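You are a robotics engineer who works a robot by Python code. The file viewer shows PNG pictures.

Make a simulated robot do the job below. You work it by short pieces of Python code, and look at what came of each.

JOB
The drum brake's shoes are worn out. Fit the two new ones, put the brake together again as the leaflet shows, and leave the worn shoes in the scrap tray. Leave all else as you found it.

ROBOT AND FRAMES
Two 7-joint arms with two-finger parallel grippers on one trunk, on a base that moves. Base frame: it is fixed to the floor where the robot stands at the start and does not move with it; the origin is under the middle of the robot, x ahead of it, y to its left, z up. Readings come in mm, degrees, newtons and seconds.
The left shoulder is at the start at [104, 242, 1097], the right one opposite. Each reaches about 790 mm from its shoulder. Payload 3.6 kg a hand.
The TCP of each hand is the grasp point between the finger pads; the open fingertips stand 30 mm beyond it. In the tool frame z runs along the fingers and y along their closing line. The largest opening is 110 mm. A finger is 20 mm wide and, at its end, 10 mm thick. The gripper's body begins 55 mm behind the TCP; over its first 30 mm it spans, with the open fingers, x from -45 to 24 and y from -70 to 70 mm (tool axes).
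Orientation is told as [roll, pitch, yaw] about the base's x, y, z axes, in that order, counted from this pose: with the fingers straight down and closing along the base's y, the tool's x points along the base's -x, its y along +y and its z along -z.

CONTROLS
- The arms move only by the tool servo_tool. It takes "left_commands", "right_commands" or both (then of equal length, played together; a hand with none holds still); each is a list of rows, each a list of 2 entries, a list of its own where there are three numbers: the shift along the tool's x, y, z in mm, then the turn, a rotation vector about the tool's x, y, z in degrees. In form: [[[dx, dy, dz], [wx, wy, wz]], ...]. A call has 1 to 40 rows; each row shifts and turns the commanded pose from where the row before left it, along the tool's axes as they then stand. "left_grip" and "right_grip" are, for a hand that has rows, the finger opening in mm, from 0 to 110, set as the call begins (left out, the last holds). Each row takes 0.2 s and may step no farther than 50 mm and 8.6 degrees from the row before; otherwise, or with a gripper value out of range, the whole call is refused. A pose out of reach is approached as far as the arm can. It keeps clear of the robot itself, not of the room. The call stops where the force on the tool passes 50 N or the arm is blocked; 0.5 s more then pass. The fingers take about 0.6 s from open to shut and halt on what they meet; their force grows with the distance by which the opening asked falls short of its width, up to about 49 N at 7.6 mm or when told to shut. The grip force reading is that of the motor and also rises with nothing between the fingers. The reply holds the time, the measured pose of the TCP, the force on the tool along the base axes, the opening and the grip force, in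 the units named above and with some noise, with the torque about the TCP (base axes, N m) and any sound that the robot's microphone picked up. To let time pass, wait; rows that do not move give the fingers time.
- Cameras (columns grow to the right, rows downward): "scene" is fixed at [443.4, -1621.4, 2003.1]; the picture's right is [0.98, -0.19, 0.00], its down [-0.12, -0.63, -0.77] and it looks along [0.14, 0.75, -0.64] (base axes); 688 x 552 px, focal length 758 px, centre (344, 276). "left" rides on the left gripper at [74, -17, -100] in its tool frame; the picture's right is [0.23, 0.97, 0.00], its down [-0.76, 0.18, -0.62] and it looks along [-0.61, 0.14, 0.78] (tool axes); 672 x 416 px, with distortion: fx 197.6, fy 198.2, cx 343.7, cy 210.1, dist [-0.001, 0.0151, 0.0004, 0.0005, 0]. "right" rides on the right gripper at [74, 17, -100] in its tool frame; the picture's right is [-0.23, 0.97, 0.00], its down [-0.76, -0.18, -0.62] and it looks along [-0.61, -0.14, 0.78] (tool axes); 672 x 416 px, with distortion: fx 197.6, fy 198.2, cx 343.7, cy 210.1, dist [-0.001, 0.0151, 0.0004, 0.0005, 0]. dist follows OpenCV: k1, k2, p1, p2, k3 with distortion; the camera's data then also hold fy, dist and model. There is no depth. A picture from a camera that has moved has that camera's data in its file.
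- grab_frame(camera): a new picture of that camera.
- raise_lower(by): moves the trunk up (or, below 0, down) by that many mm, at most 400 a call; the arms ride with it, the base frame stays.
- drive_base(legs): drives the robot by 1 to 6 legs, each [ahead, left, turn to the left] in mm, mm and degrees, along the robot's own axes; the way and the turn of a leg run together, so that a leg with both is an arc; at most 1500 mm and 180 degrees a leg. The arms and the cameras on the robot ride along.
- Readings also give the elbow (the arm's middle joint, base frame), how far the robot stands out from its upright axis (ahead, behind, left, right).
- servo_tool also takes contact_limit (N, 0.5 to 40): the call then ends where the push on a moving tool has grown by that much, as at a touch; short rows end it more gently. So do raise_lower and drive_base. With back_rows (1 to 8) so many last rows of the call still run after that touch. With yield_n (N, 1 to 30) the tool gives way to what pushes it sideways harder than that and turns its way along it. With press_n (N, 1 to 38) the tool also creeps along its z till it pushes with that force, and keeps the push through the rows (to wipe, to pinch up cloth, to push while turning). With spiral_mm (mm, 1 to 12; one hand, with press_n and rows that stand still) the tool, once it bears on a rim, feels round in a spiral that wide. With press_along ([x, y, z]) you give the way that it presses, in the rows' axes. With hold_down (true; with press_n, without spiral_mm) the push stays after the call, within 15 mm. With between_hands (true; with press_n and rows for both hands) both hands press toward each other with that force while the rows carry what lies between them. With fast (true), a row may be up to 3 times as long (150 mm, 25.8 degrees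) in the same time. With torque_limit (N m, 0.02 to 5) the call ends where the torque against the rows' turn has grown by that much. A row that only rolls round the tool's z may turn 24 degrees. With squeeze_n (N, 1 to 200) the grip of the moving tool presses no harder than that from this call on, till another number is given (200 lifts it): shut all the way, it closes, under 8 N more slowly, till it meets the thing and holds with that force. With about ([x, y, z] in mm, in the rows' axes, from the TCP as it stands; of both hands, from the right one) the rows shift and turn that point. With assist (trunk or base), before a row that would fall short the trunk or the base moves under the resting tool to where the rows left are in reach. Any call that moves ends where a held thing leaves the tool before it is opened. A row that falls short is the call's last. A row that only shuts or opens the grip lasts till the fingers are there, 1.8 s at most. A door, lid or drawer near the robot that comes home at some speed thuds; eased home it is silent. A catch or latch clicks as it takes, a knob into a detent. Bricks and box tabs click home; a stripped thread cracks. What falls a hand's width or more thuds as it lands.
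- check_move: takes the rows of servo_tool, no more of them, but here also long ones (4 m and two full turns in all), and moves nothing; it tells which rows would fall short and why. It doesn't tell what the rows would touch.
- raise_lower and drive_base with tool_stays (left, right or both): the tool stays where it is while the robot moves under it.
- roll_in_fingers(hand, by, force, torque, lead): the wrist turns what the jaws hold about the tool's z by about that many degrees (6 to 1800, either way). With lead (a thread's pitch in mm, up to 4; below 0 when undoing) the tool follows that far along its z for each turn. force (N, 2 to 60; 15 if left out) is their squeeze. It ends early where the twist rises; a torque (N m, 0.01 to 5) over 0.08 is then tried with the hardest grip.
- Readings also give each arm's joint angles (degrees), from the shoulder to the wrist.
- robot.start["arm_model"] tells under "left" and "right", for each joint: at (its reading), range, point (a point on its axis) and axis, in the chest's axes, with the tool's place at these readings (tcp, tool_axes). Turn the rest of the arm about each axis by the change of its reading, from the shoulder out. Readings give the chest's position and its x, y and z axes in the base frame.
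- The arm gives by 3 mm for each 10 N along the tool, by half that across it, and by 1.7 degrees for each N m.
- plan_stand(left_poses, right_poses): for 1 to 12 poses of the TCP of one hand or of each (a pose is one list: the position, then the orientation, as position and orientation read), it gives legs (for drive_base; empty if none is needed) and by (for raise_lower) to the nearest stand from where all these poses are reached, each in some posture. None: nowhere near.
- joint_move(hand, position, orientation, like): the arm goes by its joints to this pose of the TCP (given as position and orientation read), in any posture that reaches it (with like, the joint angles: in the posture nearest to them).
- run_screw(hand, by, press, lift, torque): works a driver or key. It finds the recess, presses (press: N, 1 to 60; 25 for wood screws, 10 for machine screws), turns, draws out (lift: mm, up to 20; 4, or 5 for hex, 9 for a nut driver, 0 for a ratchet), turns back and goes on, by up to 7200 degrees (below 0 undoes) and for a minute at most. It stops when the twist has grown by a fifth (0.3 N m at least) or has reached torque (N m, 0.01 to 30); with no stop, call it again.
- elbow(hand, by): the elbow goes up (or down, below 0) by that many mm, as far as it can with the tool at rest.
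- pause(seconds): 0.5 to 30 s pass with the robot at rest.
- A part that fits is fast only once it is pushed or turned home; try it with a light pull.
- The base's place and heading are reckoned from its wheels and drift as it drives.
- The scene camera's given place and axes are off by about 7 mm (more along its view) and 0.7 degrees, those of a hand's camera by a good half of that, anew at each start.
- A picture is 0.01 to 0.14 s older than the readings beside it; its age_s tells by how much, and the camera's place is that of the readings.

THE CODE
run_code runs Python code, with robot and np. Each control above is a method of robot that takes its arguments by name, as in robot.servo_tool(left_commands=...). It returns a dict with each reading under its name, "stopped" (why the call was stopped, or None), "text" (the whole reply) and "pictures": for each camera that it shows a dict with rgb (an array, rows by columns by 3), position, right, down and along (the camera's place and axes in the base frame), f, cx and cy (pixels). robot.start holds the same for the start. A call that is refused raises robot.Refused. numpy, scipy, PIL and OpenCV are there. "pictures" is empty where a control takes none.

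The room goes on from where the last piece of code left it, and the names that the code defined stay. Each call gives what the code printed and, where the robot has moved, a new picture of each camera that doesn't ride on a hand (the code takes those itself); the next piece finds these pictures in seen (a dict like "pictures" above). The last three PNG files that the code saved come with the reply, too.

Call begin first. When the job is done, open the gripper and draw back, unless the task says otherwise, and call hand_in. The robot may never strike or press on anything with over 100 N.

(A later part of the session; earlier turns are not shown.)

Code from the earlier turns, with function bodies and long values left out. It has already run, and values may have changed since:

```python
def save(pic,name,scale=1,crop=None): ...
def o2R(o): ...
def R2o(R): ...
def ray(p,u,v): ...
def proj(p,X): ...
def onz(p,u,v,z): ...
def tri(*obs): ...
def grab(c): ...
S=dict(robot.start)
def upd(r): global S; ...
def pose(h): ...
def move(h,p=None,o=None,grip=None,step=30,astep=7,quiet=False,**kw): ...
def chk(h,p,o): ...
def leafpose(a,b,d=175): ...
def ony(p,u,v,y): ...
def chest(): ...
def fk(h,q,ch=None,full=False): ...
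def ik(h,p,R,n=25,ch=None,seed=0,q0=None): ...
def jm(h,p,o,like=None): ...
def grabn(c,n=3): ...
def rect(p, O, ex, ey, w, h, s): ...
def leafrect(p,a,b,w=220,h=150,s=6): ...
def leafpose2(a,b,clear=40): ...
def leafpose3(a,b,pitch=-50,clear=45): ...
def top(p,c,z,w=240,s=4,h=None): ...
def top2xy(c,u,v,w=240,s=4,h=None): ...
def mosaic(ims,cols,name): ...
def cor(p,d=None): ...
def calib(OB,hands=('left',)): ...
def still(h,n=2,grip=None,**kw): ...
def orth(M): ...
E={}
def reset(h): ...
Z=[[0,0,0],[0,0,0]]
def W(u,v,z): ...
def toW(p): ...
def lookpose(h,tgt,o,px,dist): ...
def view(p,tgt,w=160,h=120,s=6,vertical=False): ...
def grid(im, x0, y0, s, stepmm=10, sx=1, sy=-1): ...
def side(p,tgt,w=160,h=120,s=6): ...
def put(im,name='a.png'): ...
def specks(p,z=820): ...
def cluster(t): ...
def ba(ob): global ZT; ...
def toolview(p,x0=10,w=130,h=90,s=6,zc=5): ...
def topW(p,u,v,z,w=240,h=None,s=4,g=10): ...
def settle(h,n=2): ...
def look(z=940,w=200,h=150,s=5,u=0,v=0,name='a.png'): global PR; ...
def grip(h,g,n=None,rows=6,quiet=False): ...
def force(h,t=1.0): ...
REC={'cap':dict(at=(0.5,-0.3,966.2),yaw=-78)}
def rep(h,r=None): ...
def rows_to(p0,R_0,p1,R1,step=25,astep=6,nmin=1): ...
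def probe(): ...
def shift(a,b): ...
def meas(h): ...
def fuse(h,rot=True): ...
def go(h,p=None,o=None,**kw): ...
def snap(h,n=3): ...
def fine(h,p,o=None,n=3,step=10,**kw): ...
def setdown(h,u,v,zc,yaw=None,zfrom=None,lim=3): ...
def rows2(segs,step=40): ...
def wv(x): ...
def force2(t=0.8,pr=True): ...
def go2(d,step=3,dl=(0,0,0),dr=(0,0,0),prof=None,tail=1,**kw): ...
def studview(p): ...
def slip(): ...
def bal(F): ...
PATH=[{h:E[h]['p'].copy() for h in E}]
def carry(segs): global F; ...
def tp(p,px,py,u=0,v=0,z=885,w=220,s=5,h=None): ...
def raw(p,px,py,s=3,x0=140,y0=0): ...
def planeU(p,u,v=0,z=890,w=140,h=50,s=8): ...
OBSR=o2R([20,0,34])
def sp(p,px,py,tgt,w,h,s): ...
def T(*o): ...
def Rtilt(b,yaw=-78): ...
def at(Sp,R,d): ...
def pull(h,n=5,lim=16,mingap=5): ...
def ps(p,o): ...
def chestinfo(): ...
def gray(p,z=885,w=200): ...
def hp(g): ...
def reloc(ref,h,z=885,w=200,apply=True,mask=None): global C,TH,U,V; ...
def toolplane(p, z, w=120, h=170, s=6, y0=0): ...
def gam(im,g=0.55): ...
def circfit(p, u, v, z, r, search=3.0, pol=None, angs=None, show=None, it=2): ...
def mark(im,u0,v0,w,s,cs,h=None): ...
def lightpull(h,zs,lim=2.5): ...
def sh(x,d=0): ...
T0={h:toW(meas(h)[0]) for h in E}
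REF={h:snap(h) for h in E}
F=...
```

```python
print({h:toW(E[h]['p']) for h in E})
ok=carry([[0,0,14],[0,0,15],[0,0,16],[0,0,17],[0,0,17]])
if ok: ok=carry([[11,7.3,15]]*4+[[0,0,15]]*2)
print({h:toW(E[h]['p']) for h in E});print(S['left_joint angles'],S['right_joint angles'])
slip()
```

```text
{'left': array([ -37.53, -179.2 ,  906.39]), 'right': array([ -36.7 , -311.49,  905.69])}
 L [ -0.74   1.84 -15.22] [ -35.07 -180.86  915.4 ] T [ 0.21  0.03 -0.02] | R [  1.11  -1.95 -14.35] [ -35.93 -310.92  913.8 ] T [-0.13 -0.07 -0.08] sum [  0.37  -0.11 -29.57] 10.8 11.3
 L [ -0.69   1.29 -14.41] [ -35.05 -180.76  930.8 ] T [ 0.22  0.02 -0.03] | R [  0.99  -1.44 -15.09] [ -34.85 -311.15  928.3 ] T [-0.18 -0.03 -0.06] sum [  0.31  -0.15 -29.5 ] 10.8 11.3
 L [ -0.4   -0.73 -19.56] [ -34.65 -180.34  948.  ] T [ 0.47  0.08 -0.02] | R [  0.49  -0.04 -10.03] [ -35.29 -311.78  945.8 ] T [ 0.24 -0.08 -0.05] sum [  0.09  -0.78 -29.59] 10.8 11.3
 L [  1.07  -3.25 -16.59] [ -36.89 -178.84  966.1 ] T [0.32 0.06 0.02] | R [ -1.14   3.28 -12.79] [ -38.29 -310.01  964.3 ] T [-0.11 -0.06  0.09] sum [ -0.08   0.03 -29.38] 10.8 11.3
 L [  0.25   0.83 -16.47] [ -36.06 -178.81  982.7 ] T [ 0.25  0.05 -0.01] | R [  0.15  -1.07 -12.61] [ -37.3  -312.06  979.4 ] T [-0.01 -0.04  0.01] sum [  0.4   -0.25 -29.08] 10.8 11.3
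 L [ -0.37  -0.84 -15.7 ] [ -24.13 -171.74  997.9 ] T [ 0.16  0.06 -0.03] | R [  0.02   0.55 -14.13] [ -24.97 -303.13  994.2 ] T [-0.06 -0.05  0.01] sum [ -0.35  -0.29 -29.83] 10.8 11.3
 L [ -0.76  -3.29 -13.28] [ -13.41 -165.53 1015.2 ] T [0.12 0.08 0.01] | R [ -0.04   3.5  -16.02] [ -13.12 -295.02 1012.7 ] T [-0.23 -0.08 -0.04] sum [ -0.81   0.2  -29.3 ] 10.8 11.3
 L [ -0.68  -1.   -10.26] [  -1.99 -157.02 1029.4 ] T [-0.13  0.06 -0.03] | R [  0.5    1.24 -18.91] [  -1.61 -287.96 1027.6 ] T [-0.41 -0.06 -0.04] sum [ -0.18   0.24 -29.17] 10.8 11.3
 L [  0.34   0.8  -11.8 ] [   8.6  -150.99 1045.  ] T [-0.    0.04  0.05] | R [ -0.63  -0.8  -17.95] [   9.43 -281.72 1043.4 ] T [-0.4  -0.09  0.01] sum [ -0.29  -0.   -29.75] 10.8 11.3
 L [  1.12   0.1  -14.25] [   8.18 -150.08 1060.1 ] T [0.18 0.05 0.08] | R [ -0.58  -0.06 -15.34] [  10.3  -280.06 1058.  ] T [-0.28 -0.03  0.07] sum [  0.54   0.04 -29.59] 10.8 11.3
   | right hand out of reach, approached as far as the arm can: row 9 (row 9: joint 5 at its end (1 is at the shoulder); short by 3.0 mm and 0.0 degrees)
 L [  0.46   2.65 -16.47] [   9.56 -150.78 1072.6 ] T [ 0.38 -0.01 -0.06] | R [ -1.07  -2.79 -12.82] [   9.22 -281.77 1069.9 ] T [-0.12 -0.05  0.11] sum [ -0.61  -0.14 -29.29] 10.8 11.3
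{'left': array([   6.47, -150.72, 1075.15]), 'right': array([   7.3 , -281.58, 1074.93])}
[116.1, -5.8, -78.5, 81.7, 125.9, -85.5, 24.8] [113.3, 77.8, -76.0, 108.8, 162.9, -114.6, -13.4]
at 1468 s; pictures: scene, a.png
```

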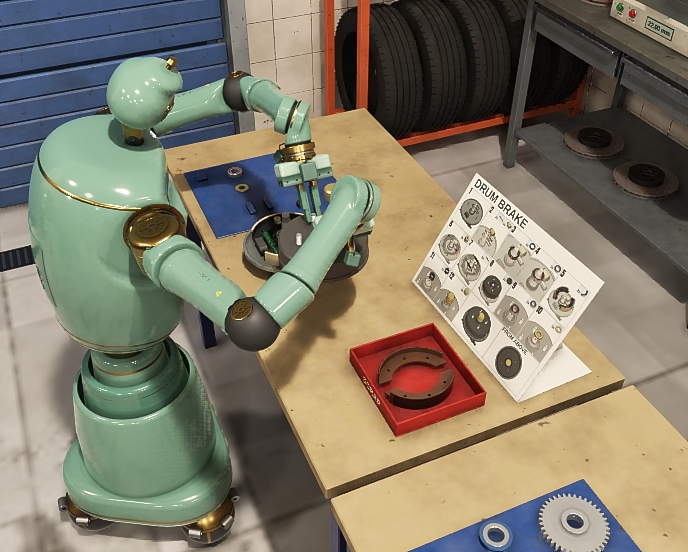

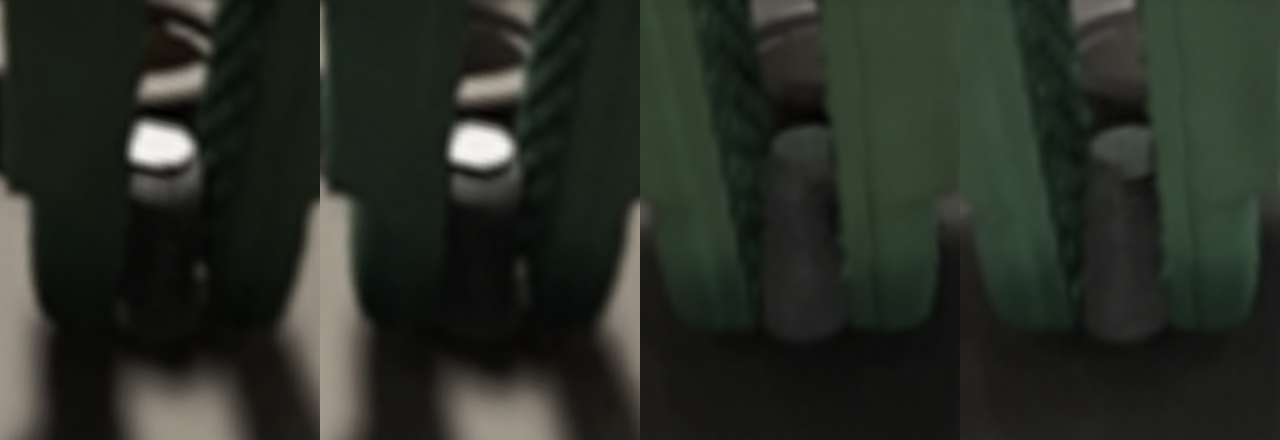

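```python
print([j['range'] for j in robot.start['arm_model']['right']['joints']] if 'joints' in robot.start['arm_model']['right'] else robot.start['arm_model']['right'].keys())
for segs in ([[-8,215,0]],[[0,0,-12],[-8,215,0]],[[0,0,-12],[-8,215,0],[0,0,-112]]):
    r=robot.check_move(**rows2(segs,10))
    print(segs,r['text'])
print(S['text'])
```

```text
dict_keys(['at', 'range', 'point', 'axis', 'slides', 'tcp', 'tool_axes'])
[[-8, 215, 0]] every row is in reach
[[0, 0, -12], [-8, 215, 0]] every row is in reach
[[0, 0, -12], [-8, 215, 0], [0, 0, -112]] every row is in reach
t: 1468.1
left_position: [628.9, -304.3, 1072.6]
left_orientation: [0.1, -29.7, -78.1]
left_ft_force: [1.1, 2.2, -16.6]
left_mean force: [-0.1, 2.69, -16.47]
left_torque: [0.37, 0.07, -0.06]
left_finger_gap: 10.8
left_grasp_force: 48.7
left_joint angles: [116.1, -5.8, -78.5, 81.7, 125.9, -85.5, 24.8]
left_elbow: [519.7, 57.8, 1176.0]
right_position: [655.8, -432.5, 1069.9]
right_orientation: [-0.1, -30.1, 101.9]
right_ft_force: [0.2, -3.7, -13.9]
right_mean force: [-0.47, -2.95, -12.82]
right_torque: [-0.11, -0.07, 0.11]
right_finger_gap: 11.3
right_grasp_force: 48.9
right_joint angles: [113.3, 77.8, -76.0, 108.8, 162.9, -114.6, -13.4]
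right_elbow: [465.1, -691.3, 1123.6]
trunk travel left (down, up): [-219.0, 544.0]
robot x, y, heading: [164.4, -205.2, 11.6]
stands out: [490.0, 294.0, 299.0, 608.0]
chest position: [249.1, -187.8, 1105.7]
chest axes: [[0.9521, 0.1996, -0.2316], [-0.2049, 0.9788, 0.0013], [0.227, 0.0462, 0.9728]]
at 1468 s; pictures: scene
```

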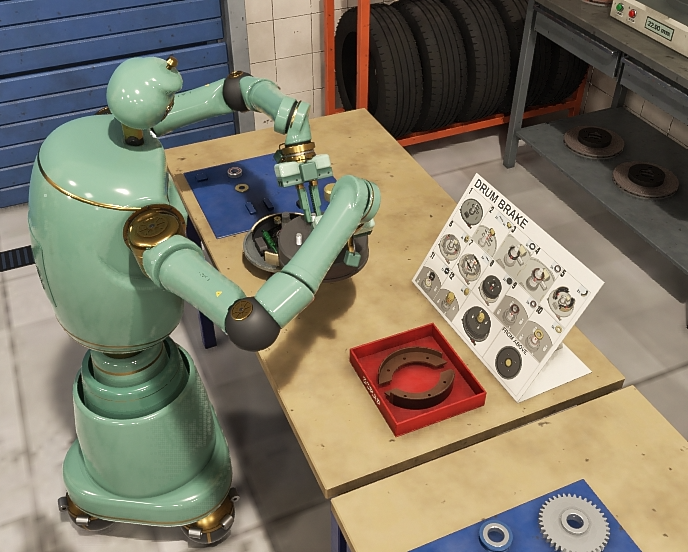

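```python
ok=carry([[0,8,-10]]+[[-0.9,23,0]]*9)
print({h:toW(E[h]['p']) for h in E});print(S['left_joint angles'],S['right_joint angles'])
for h in E: print(h,toW(meas(h)[0]),R2o(meas(h)[1]))
slip()
```

```text
L [  1.7    0.62 -15.67] [   9.29 -142.44 1062.3 ] T [ 0.32 -0.02  0.1 ] | R [ -1.37  -0.37 -13.79] [  11.13 -274.21 1058.2 ] T [-0.16 -0.03  0.16] sum [  0.33   0.25 -29.46] 10.8 11.3
 L [  1.43  -0.72 -15.81] [   8.09 -119.7  1063.7 ] T [0.27 0.02 0.08] | R [ -1.53   0.75 -13.97] [   9.67 -249.36 1059.4 ] T [-0.17  0.04  0.11] sum [ -0.1    0.03 -29.78] 10.8 11.3
 L [  1.73  -0.7  -16.34] [   7.88  -96.65 1062.2 ] T [0.37 0.01 0.12] | R [ -1.79   0.85 -12.9 ] [   8.98 -226.62 1060.5 ] T [-0.08 -0.    0.12] sum [ -0.06   0.16 -29.24] 10.8 11.3
 L [  3.14  -1.92 -16.1 ] [   7.28  -71.58 1063.  ] T [ 0.25 -0.01  0.17] | R [ -3.26   2.2  -13.02] [   9.25 -204.19 1060.3 ] T [-0.05 -0.01  0.19] sum [ -0.13   0.27 -29.12] 10.8 11.3
 L [ -0.53  -2.07 -14.12] [   6.16  -48.95 1064.  ] T [ 0.07 -0.01 -0.04] | R [ -0.06   2.3  -15.29] [   8.69 -180.86 1062.  ] T [-0.13 -0.   -0.01] sum [ -0.6    0.23 -29.41] 10.8 11.3
 L [  0.9    2.45 -13.71] [   4.95  -27.22 1062.3 ] T [0.07 0.01 0.06] | R [ -0.89  -2.48 -15.69] [   7.16 -157.74 1059.4 ] T [-0.18 -0.01  0.1 ] sum [  0.    -0.03 -29.4 ] 10.8 11.3
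 L [  0.34  -3.85 -15.21] [   4.09   -5.27 1061.9 ] T [ 0.17 -0.02  0.  ] | R [ -0.22   3.96 -14.52] [   5.5  -134.79 1059.7 ] T [-0.12 -0.03  0.01] sum [  0.12   0.11 -29.73] 10.8 11.3
 L [  1.8  -2.5 -14.8] [   1.58   18.48 1061.4 ] T [0.21 0.02 0.13] | R [ -1.71   2.42 -15.04] [   4.98 -110.76 1059.7 ] T [-0.18 -0.    0.11] sum [  0.09  -0.08 -29.84] 10.8 11.3
 L [ -0.     5.33 -14.66] [   2.66   41.86 1063.2 ] T [ 0.14  0.02 -0.01] | R [  0.04  -5.34 -14.57] [   4.09  -89.92 1060.7 ] T [-0.13 -0.    0.04] sum [  0.04  -0.01 -29.23] 10.8 11.3
 L [  0.82   2.13 -15.18] [   2.72   64.75 1064.  ] T [0.21 0.01 0.01] | R [ -0.87  -2.55 -14.32] [   3.78  -65.42 1059.6 ] T [-0.11  0.    0.04] sum [ -0.05  -0.43 -29.5 ] 10.8 11.3
{'left': array([  -0.64,   64.27, 1064.13]), 'right': array([  -1.79,  -66.56, 1065.95])}
[111.9, 33.7, -74.5, 116.4, 133.8, -88.9, 22.1] [113.6, 49.9, -76.7, 120.8, 141.5, -89.9, 10.4]
left [   1.98   64.98 1063.63] [  0.1  -30.06 -77.93]
right [   4.13  -65.65 1060.2 ] [ -0.17 -30.09 101.83]
at 1497 s; pictures: scene, a.png
```

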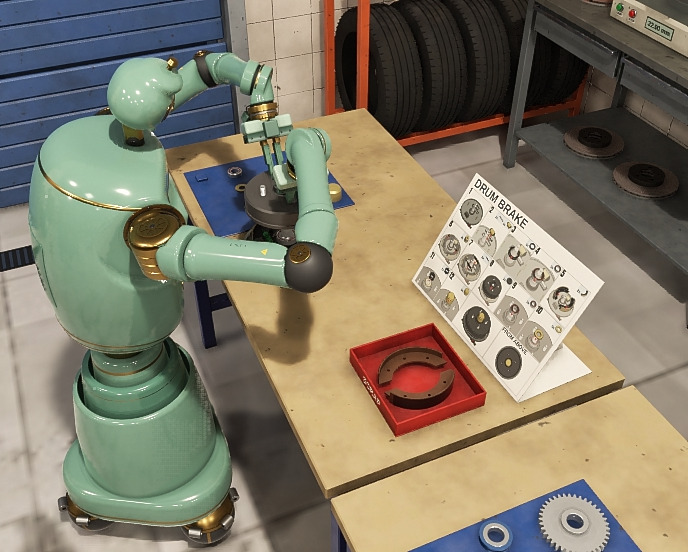

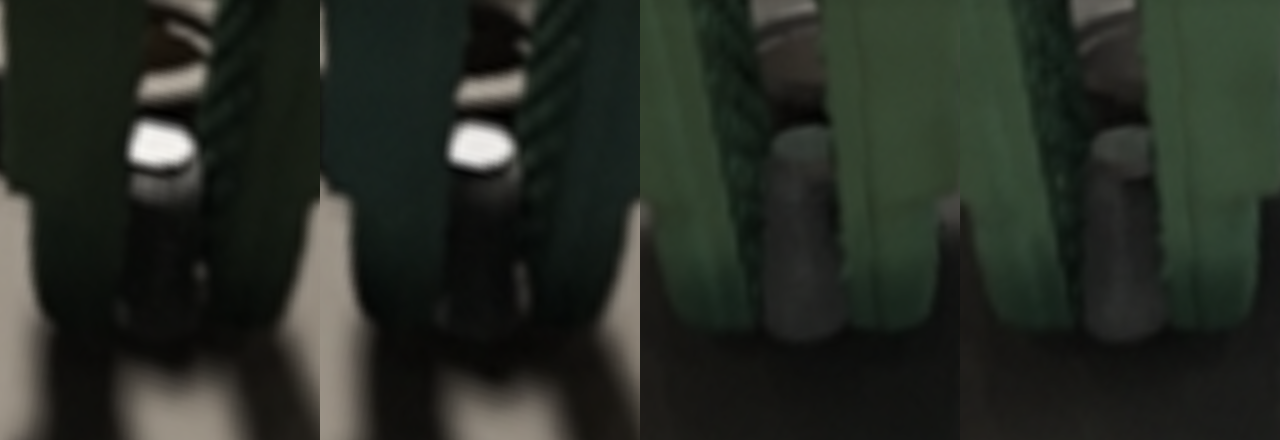

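```python
dl,dr=bal(F)
go2([-2,0,-10],2,dl+np.array([0.5,0,-0.4]),dr+np.array([-0.5,0,0.4]));F=force2(0.5)
ok=carry([[0,0,-15]]*4)
def both():
    M={h:meas(h) for h in E};Wp={h:toW(M[h][0]) for h in E}
    print('L',Wp['left'],R2o(M['left'][1]),'R',Wp['right'],R2o(M['right'][1]),'mid',(Wp['left']+Wp['right'])/2);return Wp
both()
PL=snap('left');PR=snap('right')
put(gam(side(PL,W(0,60,900),240,140,4)),'a.png');put(gam(side(PR,W(0,-60,900),240,140,4)),'b.png')
```

```text
L [ -2.66  -1.47 -16.07] [   0.55   65.11 1053.3 ] T [ 0.26 -0.01 -0.11] | R [  2.27   1.32 -13.25] [   1.35  -65.31 1049.6 ] T [-0.09 -0.   -0.2 ] sum [ -0.39  -0.15 -29.32] 10.8 11.3
 L [ -0.8    1.55 -15.82] [   0.39   64.84 1037.8 ] T [ 0.22  0.02 -0.02] | R [  0.68  -0.88 -13.69] [   1.79  -64.69 1034.4 ] T [-0.07  0.02 -0.09] sum [ -0.11   0.67 -29.51] 10.8 11.3
 L [ -0.81   1.47 -15.97] [   1.81   65.76 1023.6 ] T [ 0.27 -0.02 -0.05] | R [  0.64  -1.38 -13.25] [   1.71  -65.08 1019.  ] T [-0.03  0.02  0.  ] sum [ -0.18   0.09 -29.22] 10.8 11.3
 L [  0.16   1.08 -14.59] [   0.06   65.21 1008.4 ] T [ 0.11 -0.01  0.04] | R [ -0.11  -1.57 -15.14] [   1.94  -65.43 1006.3 ] T [-0.14  0.05 -0.01] sum [  0.05  -0.49 -29.73] 10.8 11.3
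 L [  0.35   3.44 -15.52] [  2.06  65.5  994.3 ] T [0.16 0.02 0.  ] | R [ -0.41  -3.27 -14.14] [  1.7  -65.59 992.5 ] T [-0.06  0.    0.02] sum [ -0.05   0.18 -29.66] 10.8 11.3
L [  0.59  65.62 994.02] [  0.16 -30.05 -78.18] R [  1.57 -65.23 991.68] [ -0.13 -30.08 101.81] mid [  1.08   0.19 992.85]
at 1510 s; pictures: scene, a.png, b.png
```

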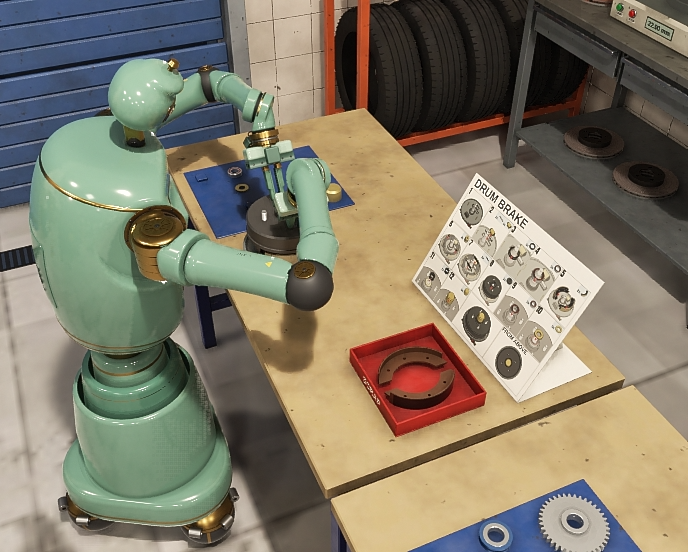

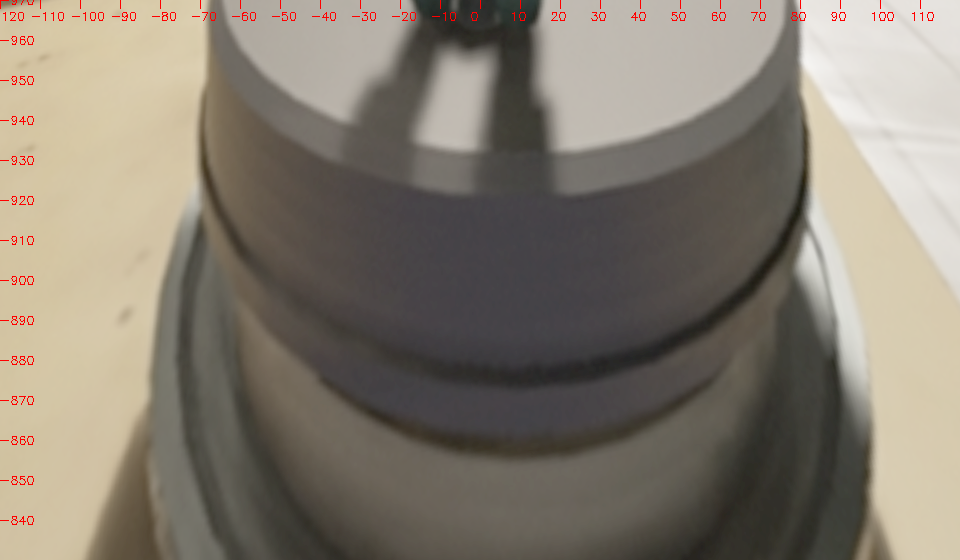

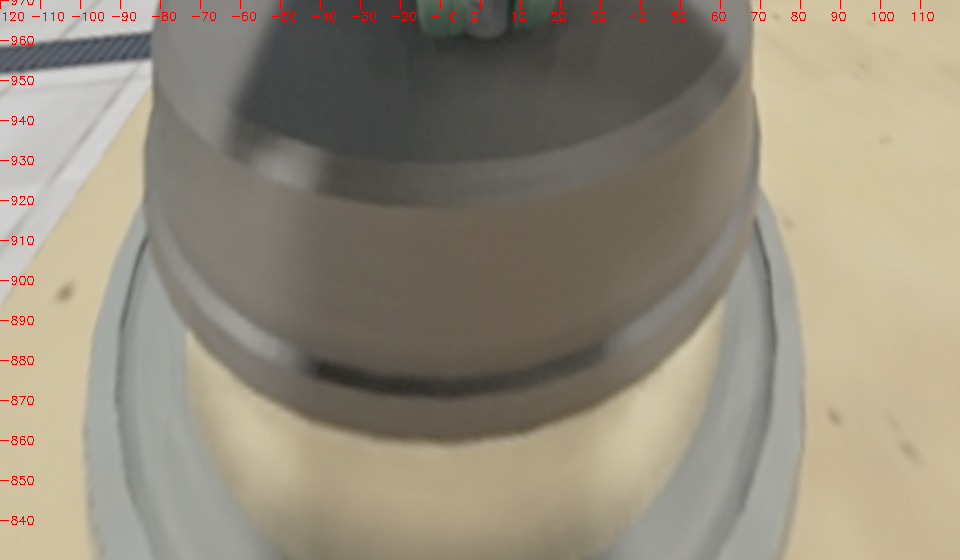

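```python
def lower(n,dz=2.5,lim=4,dxy=(0,0)):
    global F
    for i in range(n):
        dl,dr=bal(F)
        r=go2([dxy[0],dxy[1],-dz],0.9,dl*0.6,dr*0.6);F=force2(0.5);s=F['left']+F['right']
        if r['stopped'] or s[2]>-29.4+lim or np.hypot(*s[:2])>lim: print('HALT');return False
    return True
go2([-0.3,0,-1],1,(0,0,-0.5),(0,0,0.5));F=force2(0.5)
ok=lower(12);both()
```

```text
L [  0.16   2.99 -14.97] [  1.11  64.38 993.2 ] T [ 0.19  0.03 -0.05] | R [  0.37  -3.05 -14.16] [  1.77 -66.22 991.1 ] T [-0.13  0.02 -0.02] sum [  0.53  -0.06 -29.13] 10.8 11.3
 L [ -1.49   1.73 -14.7 ] [  1.07  64.18 989.5 ] T [ 0.18 -0.01 -0.02] | R [  1.23  -1.83 -15.11] [  1.45 -66.76 987.2 ] T [-0.18 -0.02 -0.09] sum [ -0.27  -0.11 -29.81] 10.8 11.3
 L [  1.42  -1.91 -14.7 ] [  1.04  65.51 987.1 ] T [0.17 0.02 0.11] | R [ -1.4    1.92 -14.66] [  1.23 -65.39 984.7 ] T [-0.18  0.04  0.03] sum [  0.02   0.02 -29.36] 10.8 11.3
 L [ -0.99   0.31 -14.21] [  0.07  65.72 986.1 ] T [ 0.16 -0.   -0.04] | R [  0.96   0.24 -15.79] [  2.18 -66.2  982.8 ] T [-0.25  0.02 -0.1 ] sum [ -0.03   0.55 -30.  ] 10.8 11.3
 L [  0.91   2.43 -13.16] [  1.09  65.71 982.4 ] T [0.07 0.01 0.07] | R [ -0.85  -2.03 -15.73] [  1.84 -65.41 979.9 ] T [-0.19  0.    0.08] sum [  0.06   0.41 -28.89] 10.8 11.3
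 L [  0.08   2.02 -14.57] [  0.03  64.1  980.8 ] T [ 0.15 -0.    0.06] | R [ -0.24  -2.44 -15.05] [  1.33 -67.35 977.9 ] T [-0.18 -0.01 -0.03] sum [ -0.16  -0.43 -29.62] 10.8 11.3
 L [ -0.16   1.08 -13.85] [  0.53  65.01 977.7 ] T [ 0.1   0.03 -0.01] | R [  0.07  -1.11 -15.8 ] [  0.26 -66.1  975.5 ] T [-0.17  0.01  0.01] sum [ -0.09  -0.03 -29.65] 10.8 11.3
 L [ -1.53   0.37 -12.59] [  0.18  65.29 974.7 ] T [ 0.12 -0.03 -0.11] | R [  1.43   0.08 -16.42] [ -0.06 -65.21 970.6 ] T [-0.28  0.02 -0.11] sum [ -0.1    0.45 -29.01] 10.8 11.3
 L [ -1.81   2.2  -13.69] [  0.74  65.07 971.8 ] T [ 0.15  0.02 -0.15] | R [  2.75  -2.49 -15.87] [  0.79 -66.01 969.  ] T [-0.21 -0.05 -0.2 ] sum [  0.94  -0.28 -29.56] 10.8 11.3
 L [ -2.01  -1.22 -14.38] [ -0.09  64.02 969.7 ] T [ 0.2  -0.01 -0.16] | R [  2.07   0.93 -15.52] [  0.74 -65.79 968.2 ] T [-0.18 -0.   -0.17] sum [  0.06  -0.29 -29.9 ] 10.8 11.3
 L [ -1.2   -3.82 -14.17] [  1.3   65.26 966.7 ] T [ 0.14  0.03 -0.11] | R [  1.2    3.42 -14.85] [  0.28 -66.51 965.3 ] T [-0.25 -0.02 -0.06] sum [ -0.    -0.41 -29.02] 10.8 11.3
 L [  0.94  -0.68 -12.99] [ -0.18  65.06 964.8 ] T [0.08 0.02 0.06] | R [ -1.4    0.74 -16.64] [  0.71 -64.46 961.6 ] T [-0.21 -0.05  0.13] sum [ -0.46   0.06 -29.63] 10.8 11.3
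 L [ -0.32  -3.04 -14.38] [ -0.53  64.83 962.3 ] T [0.14 0.02 0.07] | R [ -0.49   3.75 -15.52] [ -0.47 -66.66 959.  ] T [-0.2   0.01  0.02] sum [ -0.81   0.71 -29.9 ] 10.8 11.3
L [ -1.04  64.6  962.28] [  0.07 -30.18 -78.1 ] R [ -0.14 -66.23 959.22] [ -0.18 -29.99 101.83] mid [ -0.59  -0.81 960.75]
at 1532 s; pictures: scene
```

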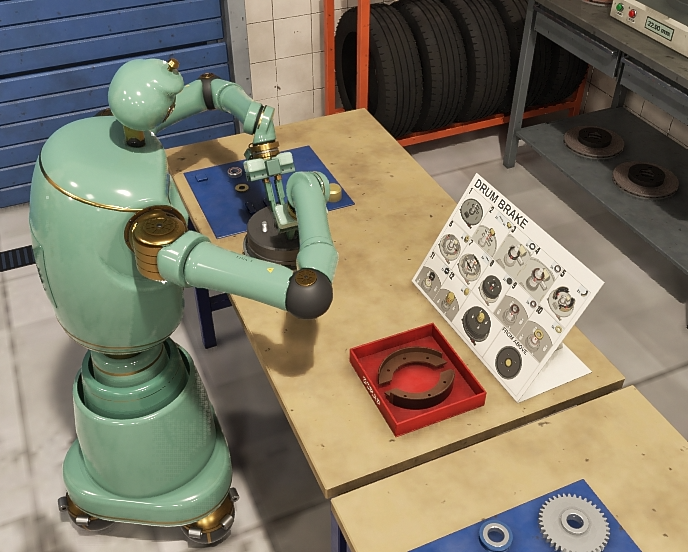

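```python
go2([1.0,0.5,-1],1,(0,0,-0.4),(0,0,0.4));F=force2(0.5)
ok=lower(8,2.0);both()
```

```text
L [ -0.45   1.19 -13.74] [  0.63  65.5  961.3 ] T [ 0.05 -0.02 -0.07] | R [  0.68  -0.88 -15.58] [  0.17 -66.08 958.1 ] T [-0.15 -0.01 -0.01] sum [  0.23   0.31 -29.32] 10.8 11.3
 L [ -0.33   3.6  -11.85] [ -0.16  65.16 959.7 ] T [0.14 0.02 0.  ] | R [  0.34  -2.3  -15.39] [  2.14 -64.96 956.3 ] T [-0.24 -0.03 -0.03] sum [  0.01   1.3  -27.24] 10.8 11.3
 L [  0.86   1.99 -13.55] [  0.16  67.13 957.  ] T [ 0.24 -0.01  0.07] | R [ -0.78   1.59 -15.91] [  1.   -65.54 955.2 ] T [-0.2   0.02  0.05] sum [  0.09   3.58 -29.46] 10.8 11.3
 L [ -0.44   6.38 -10.83] [  0.82  64.44 955.  ] T [0.15 0.05 0.04] | R [ -0.86  -0.01 -17.31] [ -0.41 -64.93 953.  ] T [-0.13  0.05  0.05] sum [ -1.3    6.37 -28.14] 10.8 11.3
HALT
L [  0.02  65.48 955.21] [  0.12 -30.07 -78.07] R [  1.13 -64.71 953.01] [ -0.09 -29.99 101.86] mid [  0.57   0.38 954.11]
at 1537 s; pictures: scene
```

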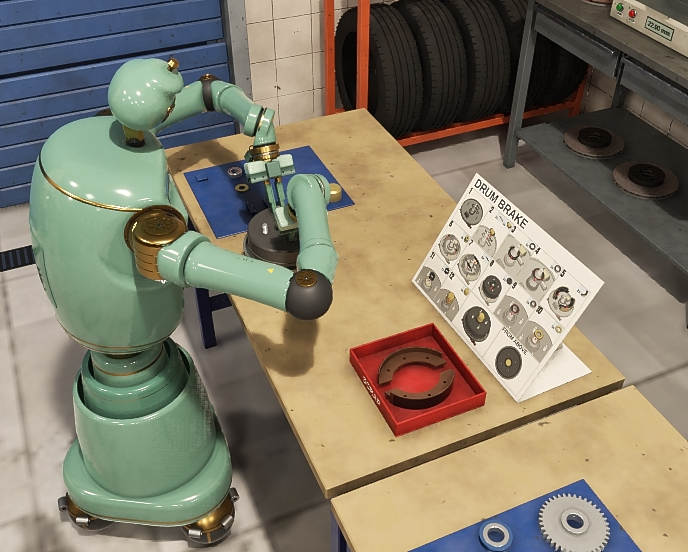

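```python
def lower2(n,dz=1.5):
    global F
    for i in range(n):
        s=F['left']+F['right'];dl,dr=bal(F)
        c=np.clip(s[:2]*0.1,-0.7,0.7)*(np.abs(s[:2])>1.5)
        r=go2([c[0],c[1],-dz],0.8,dl*0.6,dr*0.6);F=force2(0.5);s=F['left']+F['right']
        if r['stopped'] or s[2]>-20 or np.hypot(*s[:2])>12: print('HALT');return False
    return True
ok=lower2(8);both()
```

```text
L [ -1.72   0.45 -14.1 ] [  1.59  65.19 953.1 ] T [ 0.25  0.08 -0.06] | R [ -0.5    2.08 -14.54] [  1.11 -64.03 951.  ] T [-0.13  0.05 -0.03] sum [ -2.22   2.53 -28.64] 10.8 11.3
 L [ -0.3    0.36 -15.29] [  1.69  65.68 952.5 ] T [0.23 0.01 0.05] | R [ -0.86   0.03 -14.37] [  1.74 -65.39 948.7 ] T [-0.06 -0.01  0.02] sum [ -1.16   0.39 -29.66] 10.8 11.3
 L [ -0.08   0.1  -14.86] [  1.62  65.8  949.9 ] T [0.24 0.02 0.02] | R [ -0.21  -0.07 -14.62] [  1.38 -64.19 948.3 ] T [-0.17 -0.03 -0.01] sum [ -0.29   0.03 -29.48] 10.8 11.3
 L [  1.29  -2.85 -13.2 ] [  0.71  65.38 950.9 ] T [0.14 0.03 0.03] | R [ -1.4    2.15 -13.59] [  1.38 -64.7  948.  ] T [-0.22  0.01  0.09] sum [ -0.12  -0.7  -26.79] 10.8 11.3
 L [ 0.05 -3.61 -9.28] [  0.85  65.56 950.4 ] T [0.03 0.04 0.03] | R [ -0.58   2.5  -10.09] [  1.32 -64.48 948.  ] T [-0.33  0.08  0.06] sum [ -0.53  -1.11 -19.37] 10.8 11.3
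HALT
L [  0.49  66.28 949.49] [  0.1  -30.43 -78.02] R [  1.54 -64.82 947.32] [ -0.07 -29.72 101.87] mid [  1.02   0.73 948.41]
at 1544 s; pictures: scene
```

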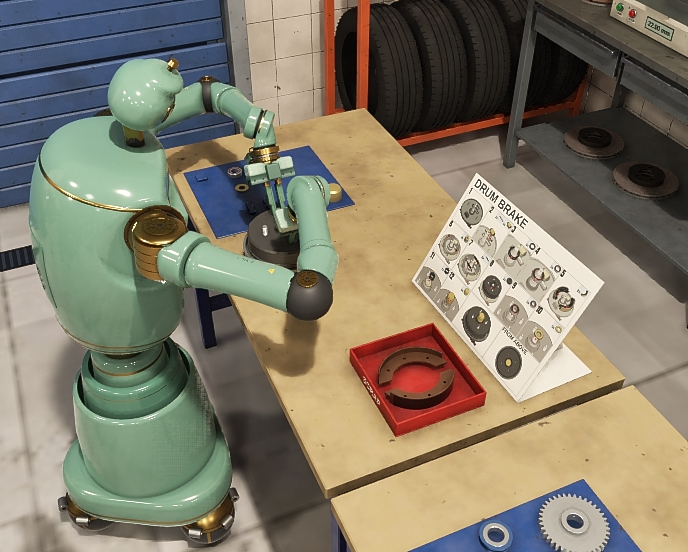

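```python
for i in range(7):
    s=F['left']+F['right'];dl,dr=bal(F)
    c=np.clip(s[:2]*0.08,-0.5,0.5)*(np.abs(s[:2])>1.5)
    r=go2([c[0],c[1],-1.1],0.6,dl*0.6,dr*0.6);F=force2(0.5);s=F['left']+F['right']
    if r['stopped'] or s[2]>6:break
both()
go2([0,0,1.0],0.6);F=force2(0.5)
```

```text
L [ 1.55 -2.54 -7.61] [  0.71  65.38 950.6 ] T [0.11 0.04 0.06] | R [ 0.07  4.47 -7.84] [  1.18 -64.66 947.9 ] T [-0.29  0.06  0.05] sum [  1.62   1.94 -15.45] 10.8 11.3
 L [-0.27 -3.28 -2.75] [  1.6   67.65 948.1 ] T [-0.01  0.03 -0.04] | R [ 0.37  3.72 -3.83] [  1.13 -64.44 948.1 ] T [-0.3   0.04  0.03] sum [ 0.11  0.45 -6.58] 10.8 11.3
 L [ 1.36 -1.07  1.93] [  1.4   67.69 948.1 ] T [-0.04  0.07  0.02] | R [0.72 0.58 2.78] [  1.13 -64.44 948.  ] T [-0.27 -0.    0.02] sum [ 2.08 -0.48  4.71] 10.8 11.3
 L [ 1.68 -1.74  5.2 ] [  1.21  67.73 948.  ] T [-0.07  0.04 -0.01] | R [0.99 0.79 4.62] [  1.03 -64.42 948.  ] T [-0.33  0.05  0.05] sum [ 2.66 -0.94  9.82] 10.8 11.3
L [  0.56  67.58 949.2 ] [  0.28 -30.58 -78.17] R [  1.2  -64.27 948.21] [ -0.22 -29.88 101.97] mid [  0.88   1.66 948.7 ]
 L [ 1.77 -3.09  2.64] [  1.21  67.73 948.1 ] T [-0.09  0.03 -0.04] | R [2.05 3.02 4.07] [  1.04 -64.83 947.2 ] T [-0.15 -0.01  0.  ] sum [ 3.82 -0.08  6.71] 10.8 11.3
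at 1550 s; pictures: scene
```

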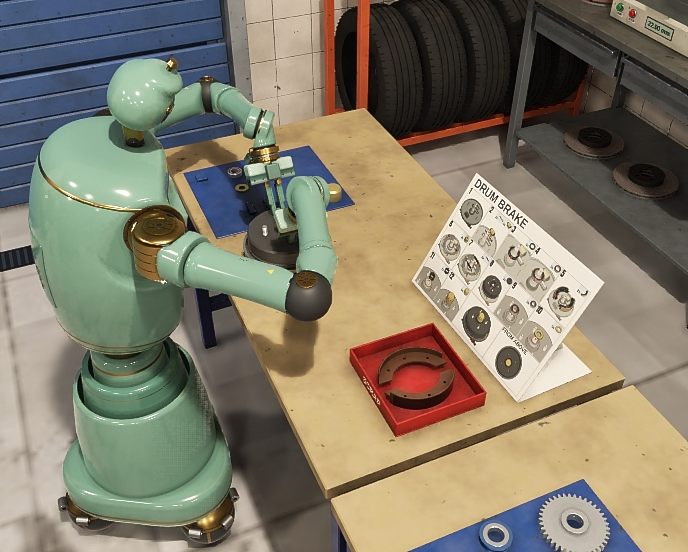

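```python
go2([0.3,0,1.0],0.6);F=force2(0.5)
r=upd(robot.servo_tool(left_commands=[Z]*6,right_commands=[Z]*6,left_grip=30,right_grip=30))
F=force2(0.5)
for h in E: reset(h)
go2([0,0,40],5,contact_limit=8);F=force2(0.5)
go('right',W(0,-120,1030),step=15,quiet=True)
go('left',W(0,90,1030),step=15,quiet=True)
go('right',W(5,-215,1030),step=20,quiet=True)
go('right',W(10,-215,1020),OBSR,step=10,astep=6)
go('left',W(0.5,0.3,1040),-78,step=15,astep=5,grip=70)
fine('left',W(0.5,0.3,1000),-78,n=1,step=10)
P0=REC['drum']['pic0'];print(P0['R'])
fine('left',W(0.1,0,975.5),-78,n=1,step=5)
PL=snap('left')
put(np.hstack([gam(topW(PL,0,10,941,120,140,4)),gam(topW(P0,0,10,941,120,140,4))]),'a.png')
```

```text
L [1.73 1.51 1.77] [  1.23  67.83 948.1 ] T [-0.07 -0.01  0.01] | R [ 2.74 -1.78  1.92] [  0.97 -64.72 947.3 ] T [-0.18  0.02 -0.02] sum [ 4.47 -0.27  3.69] 10.8 11.3
 L [0.12 0.21 0.19] [  0.04  68.49 947.9 ] T [0.01 0.03 0.  ] | R [-0.23 -0.    0.11] [  1.14 -64.85 947.5 ] T [0.   0.01 0.01] sum [-0.11  0.21  0.3 ] 30.1 30.1
 L [-0.09  0.11  0.21] [  1.29  63.31 984.2 ] T [ 0.    0.02 -0.02] | R [ 0.38 -0.29  0.2 ] [  1.16 -63.32 982.1 ] T [-0.   -0.01 -0.01] sum [ 0.29 -0.17  0.41] 30.1 30.1
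right est [   9.99 -214.65 1019.  ] rd [   9.12 -212.95 1016.3 ] [20.  -0.1 33.8] F [0.81 0.44 0.7 ] gap 30.1 gf 0.1
left est [   0.56    0.25 1039.58] rd [   0.92   -0.5  1036.2 ] [  0.2   0.2 -77.8] F [ 1.05 -0.84  0.2 ] gap 70.0 gf 0.0
fine: actual [  0.92  -0.52 999.35] [  0.13   0.14 -77.8 ]
[[-0.21  0.98  0.  ]
 [ 0.98  0.21 -0.  ]
 [-0.    0.   -1.  ]]
fine: actual [ -0.09   1.27 975.71] [  0.07   0.08 -77.78]
at 1572 s; pictures: scene, a.png
```

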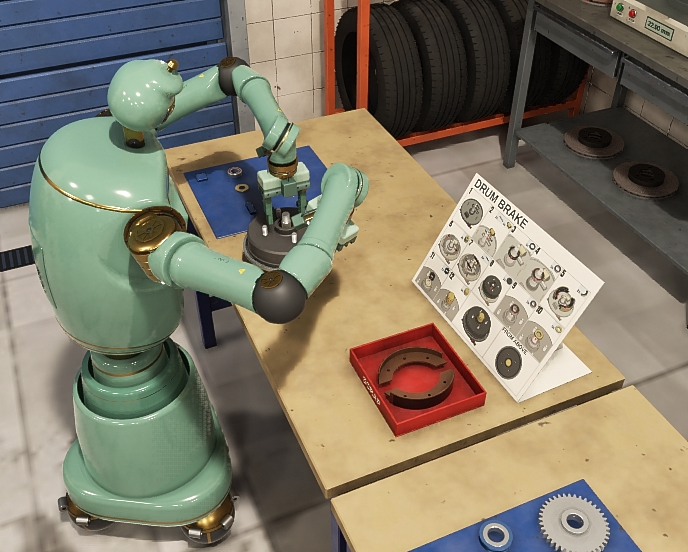

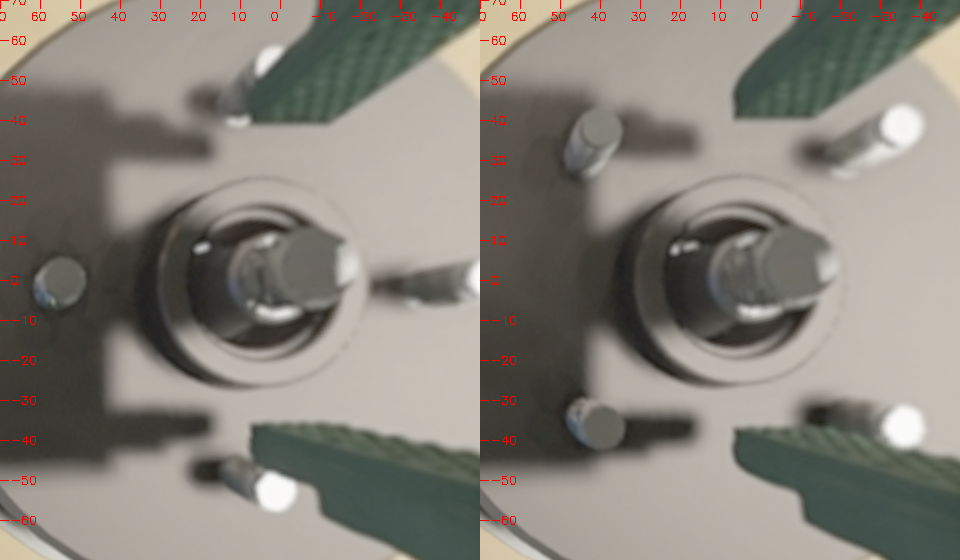

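```python
go('left',W(0.5,0.3,980),-33,step=5,astep=6,grip=68,quiet=True)
fine('left',W(0.5,0.3,965),-33,n=1,step=3)
go('left',W(0.5,0.3,946.5),step=2,contact_limit=5)
grip('left',0,30,rows=8);force('left',0.5)
for y in (-48,-63,-78):
    r=go('left',W(0.5,0.3,946.5),y,astep=2.5,dofuse=False,torque_limit=1.0);force('left',0.5)
    if r['stopped']:break
grip('left',68)
go('left',W(0.3,0.2,975.5),step=4)
PL=snap('left')
put(np.hstack([gam(topW(PL,0,10,941,120,140,4)),gam(topW(P0,0,10,941,120,140,4))]),'a.png')
```

```text
fine: actual [  1.04  -0.18 965.72] [  0.04   0.07 -33.18]
left est [  0.54   0.28 946.43] rd [  1.69   0.25 946.  ] [  0.    0.1 -33.1] F [-0.76  0.77  1.  ] gap 68.1 gf 0.1
left est [  0.54   0.28 946.43] rd [  1.38   0.22 946.  ] [ -0.1  -0.1 -32.9] F [-0.83 -0.54  2.  ] gap 55.7 gf 28.8
  F(u,v,z) [-0.22 -0.06  1.  ] T [0.04 0.07 0.01] W [  1.38   0.22 946.  ] gap 55.7
left est [  0.5   0.3 946.5] rd [  1.68   0.67 946.1 ] [ -0.1  -0.2 -47.7] F [ 1.58 -0.74 -0.5 ] gap 55.7 gf 28.8
  F(u,v,z) [ 0.44 -0.81  0.4 ] T [ 0.01 -0.03  0.08] W [  1.68   0.67 946.1 ] gap 55.7
left est [  0.5   0.3 946.5] rd [  1.59   0.28 946.1 ] [  0.    0.  -62.4] F [-0.53 -0.09 -0.8 ] gap 55.7 gf 28.8
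  F(u,v,z) [-1.35  0.39  0.  ] T [0.02 0.01 0.06] W [  1.59   0.28 946.1 ] gap 55.7
left est [  0.5   0.3 946.5] rd [  1.43   0.   946.1 ] [  0.    0.  -77.5] F [0.24 3.53 0.5 ] gap 55.7 gf 28.6
  F(u,v,z) [0.13 3.04 1.2 ] T [0.06 0.02 0.11] W [  1.43   0.   946.1 ] gap 55.7
left est [  0.5   0.3 946.5] rd [  1.45   0.1  944.2 ] [ -0.1  -0.1 -77.7] F [-0.23 -1.08  1.8 ] gap 68.1 gf 0.1
left est [  0.31   0.24 975.47] rd [  0.54   0.6  975.2 ] [ -0.2  -0.1 -77.7] F [-0.91 -0.42  0.3 ] gap 68.1 gf 0.1
at 1592 s; pictures: scene, a.png
```

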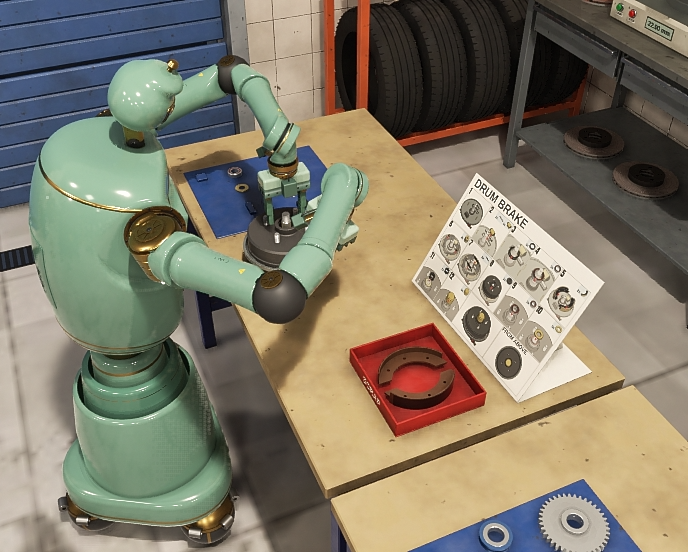

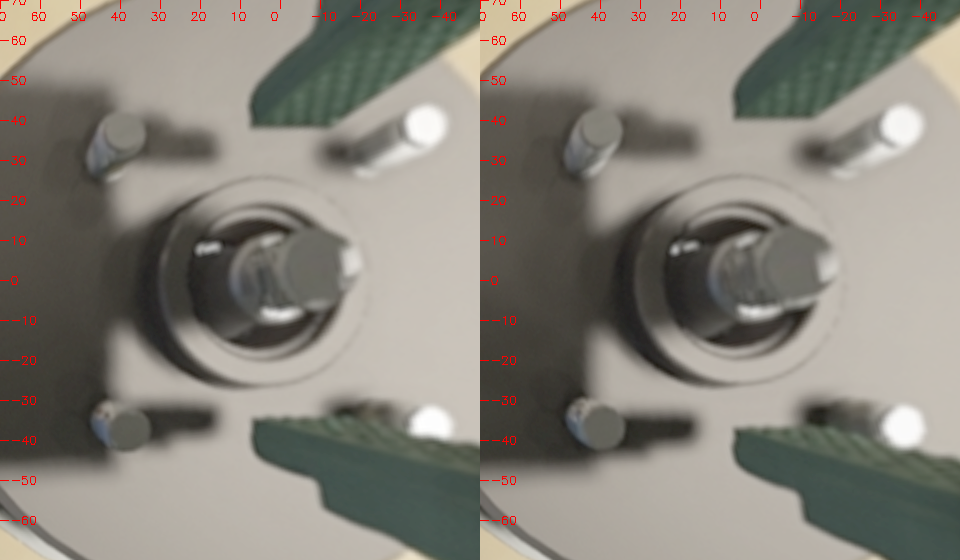

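```python
for k in ['bearing','washer','nut','cap']: print(k,sh(REC[k]))
go('left',W(0.3,0.2,1020),step=12,quiet=True)
go('left',W(-9,419.5,1010),step=35,grip=56,quiet=True)
fine('left',W(-9,419.5,900),-78,n=1,step=20)
PL=snap('left');put(topW(PL,-9,419.5,838,80,80,8),'a.png')
```

```text
bearing {'at': [np.float64(0.9201135308721518), np.float64(0.29570115933211966), np.float64(963.0636413651919)], 'yaw': -78, 'held': 'pic@[  1.13   1.26 999.8 ]', 'mat': [np.float64(-9.573316106496165), np.float64(419.91455781172306), np.float64(861.2705514338489)], 'pic': 'pic@[ -9.06 420.43 911.36]'}
washer {'at': [np.float64(0.8350527685665926), np.float64(0.6941328279121848), np.float64(971.2419439886567)], 'yaw': -78, 'held': 'pic@[  0.38   0.65 996.38]', 'mat': [np.float64(-10.044754751836455), np.float64(343.82332566680395), np.float64(856.1961296463063)], 'pic': 'pic@[-10.6  344.67 906.99]'}
nut {'mat': [np.float64(113.74008748662632), np.float64(200.12028021726542), np.float64(857.8302234488082)], 'pic': 'pic@[114.59 199.74 907.3 ]'}
cap {'at': [0.5, -0.3, 966.2], 'yaw': -78, 'mat': [205, 200, 859.7], 'pic': 'pic@[205.1  201.69 920.07]'}
fine: actual [ -9.72 419.8  899.64] [  0.02  -0.12 -77.68]
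at 1599 s; pictures: scene, a.png
```

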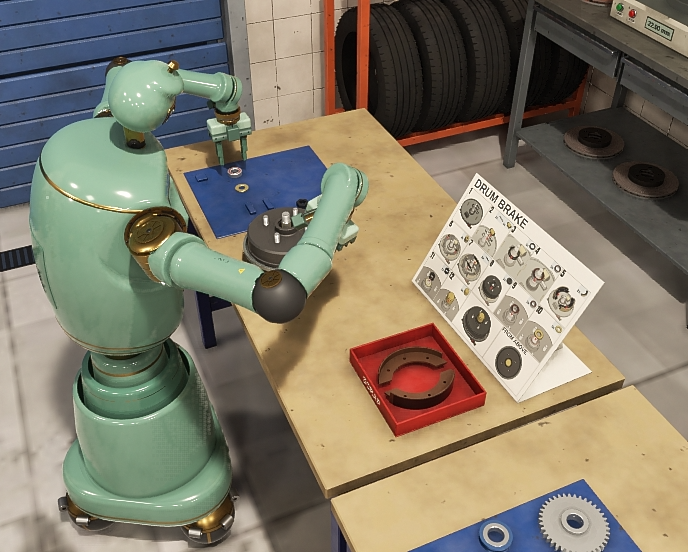

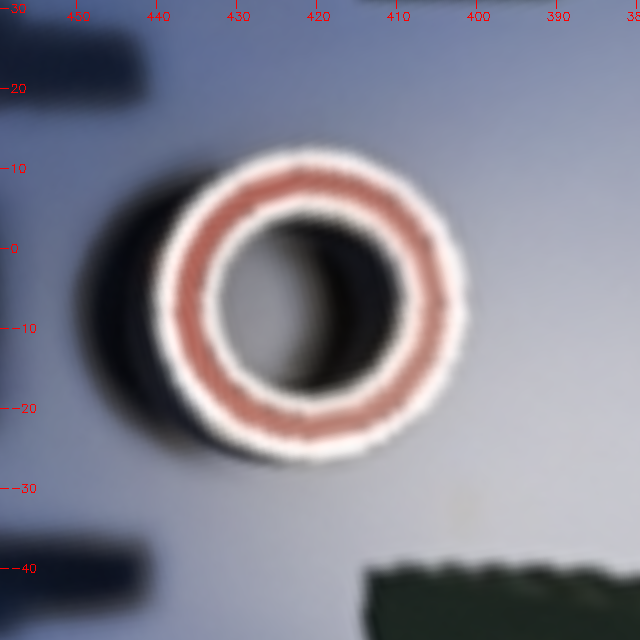

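```python
a=topW(REC['bearing']['pic'],-9,419.5,838,70,70,7)
fine('left',W(-8.0,420.3,875),-78,n=1,step=4)
PL=snap('left');b=topW(PL,-9,419.5,838,70,70,7)
put(np.hstack([a,b]),'a.png')
```

```text
fine: actual [ -7.57 419.68 875.53] [  0.02  -0.08 -77.71]
at 1602 s; pictures: scene, a.png
```

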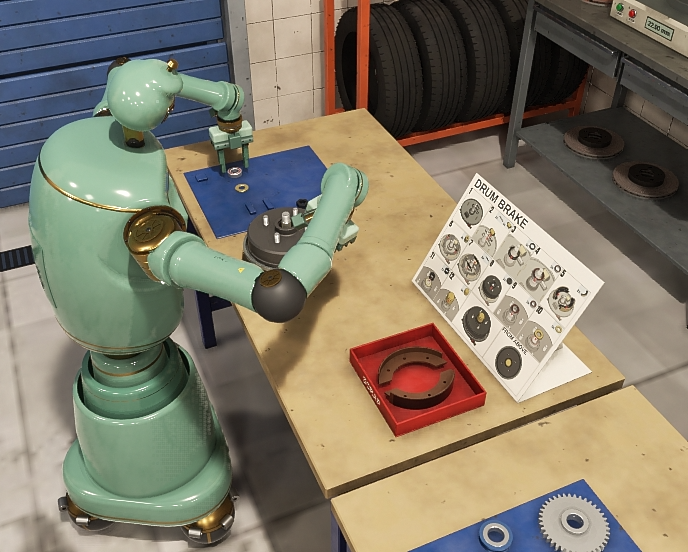

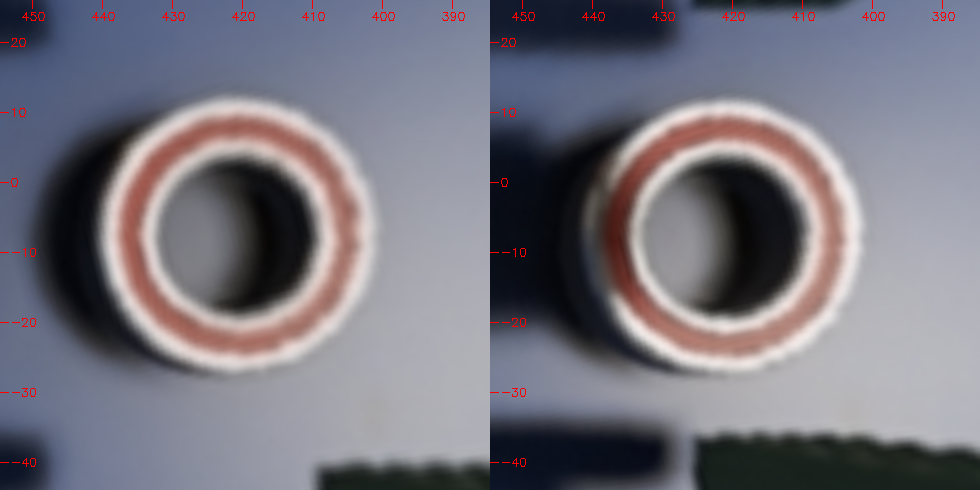

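```python
go('left',W(-8.6,420.3,861.5),step=2,contact_limit=4)
grip('left',0,20,rows=9);force('left',0.5)
go('left',d=[0,0,20],step=4,quiet=True)
go('left',W(-8,420,1020),step=25,quiet=True)
go('right',W(20,-190,1010),OBSR,step=10,grip=0,quiet=True)
go('right',W(20,-190,960),OBSR,step=10,quiet=True)
go('left',W(0.8,0.6,1025),step=30,quiet=True)
fine('left',W(0.8,0.6,1000),-78,n=1,step=4)
PL=snap('left')
put(np.hstack([gam(toolplane(PL,23,70,90,7)),gam(toolplane(REC['bearing']['held'],23,70,90,7))]),'b.png')
look(960,90,80,8)
```

```text
left est [ -8.59 420.41 861.43] rd [ -8.12 420.17 860.7 ] [ -0.1  -0.1 -77.6] F [0.2  0.47 1.  ] gap 55.9 gf 0.1
left est [ -8.59 420.41 861.43] rd [ -7.04 421.88 860.3 ] [  0.3  -0.2 -77.7] F [0.21 0.98 0.3 ] gap 39.4 gf 16.7
  F(u,v,z) [-0.41 -0.01  0.1 ] T [-0.02  0.   -0.03] W [ -7.04 421.88 860.3 ] gap 39.4
fine: actual [   1.37    0.74 1000.6 ] [  0.32  -0.22 -77.75]
at 1621 s; pictures: scene, b.png, a.png
```

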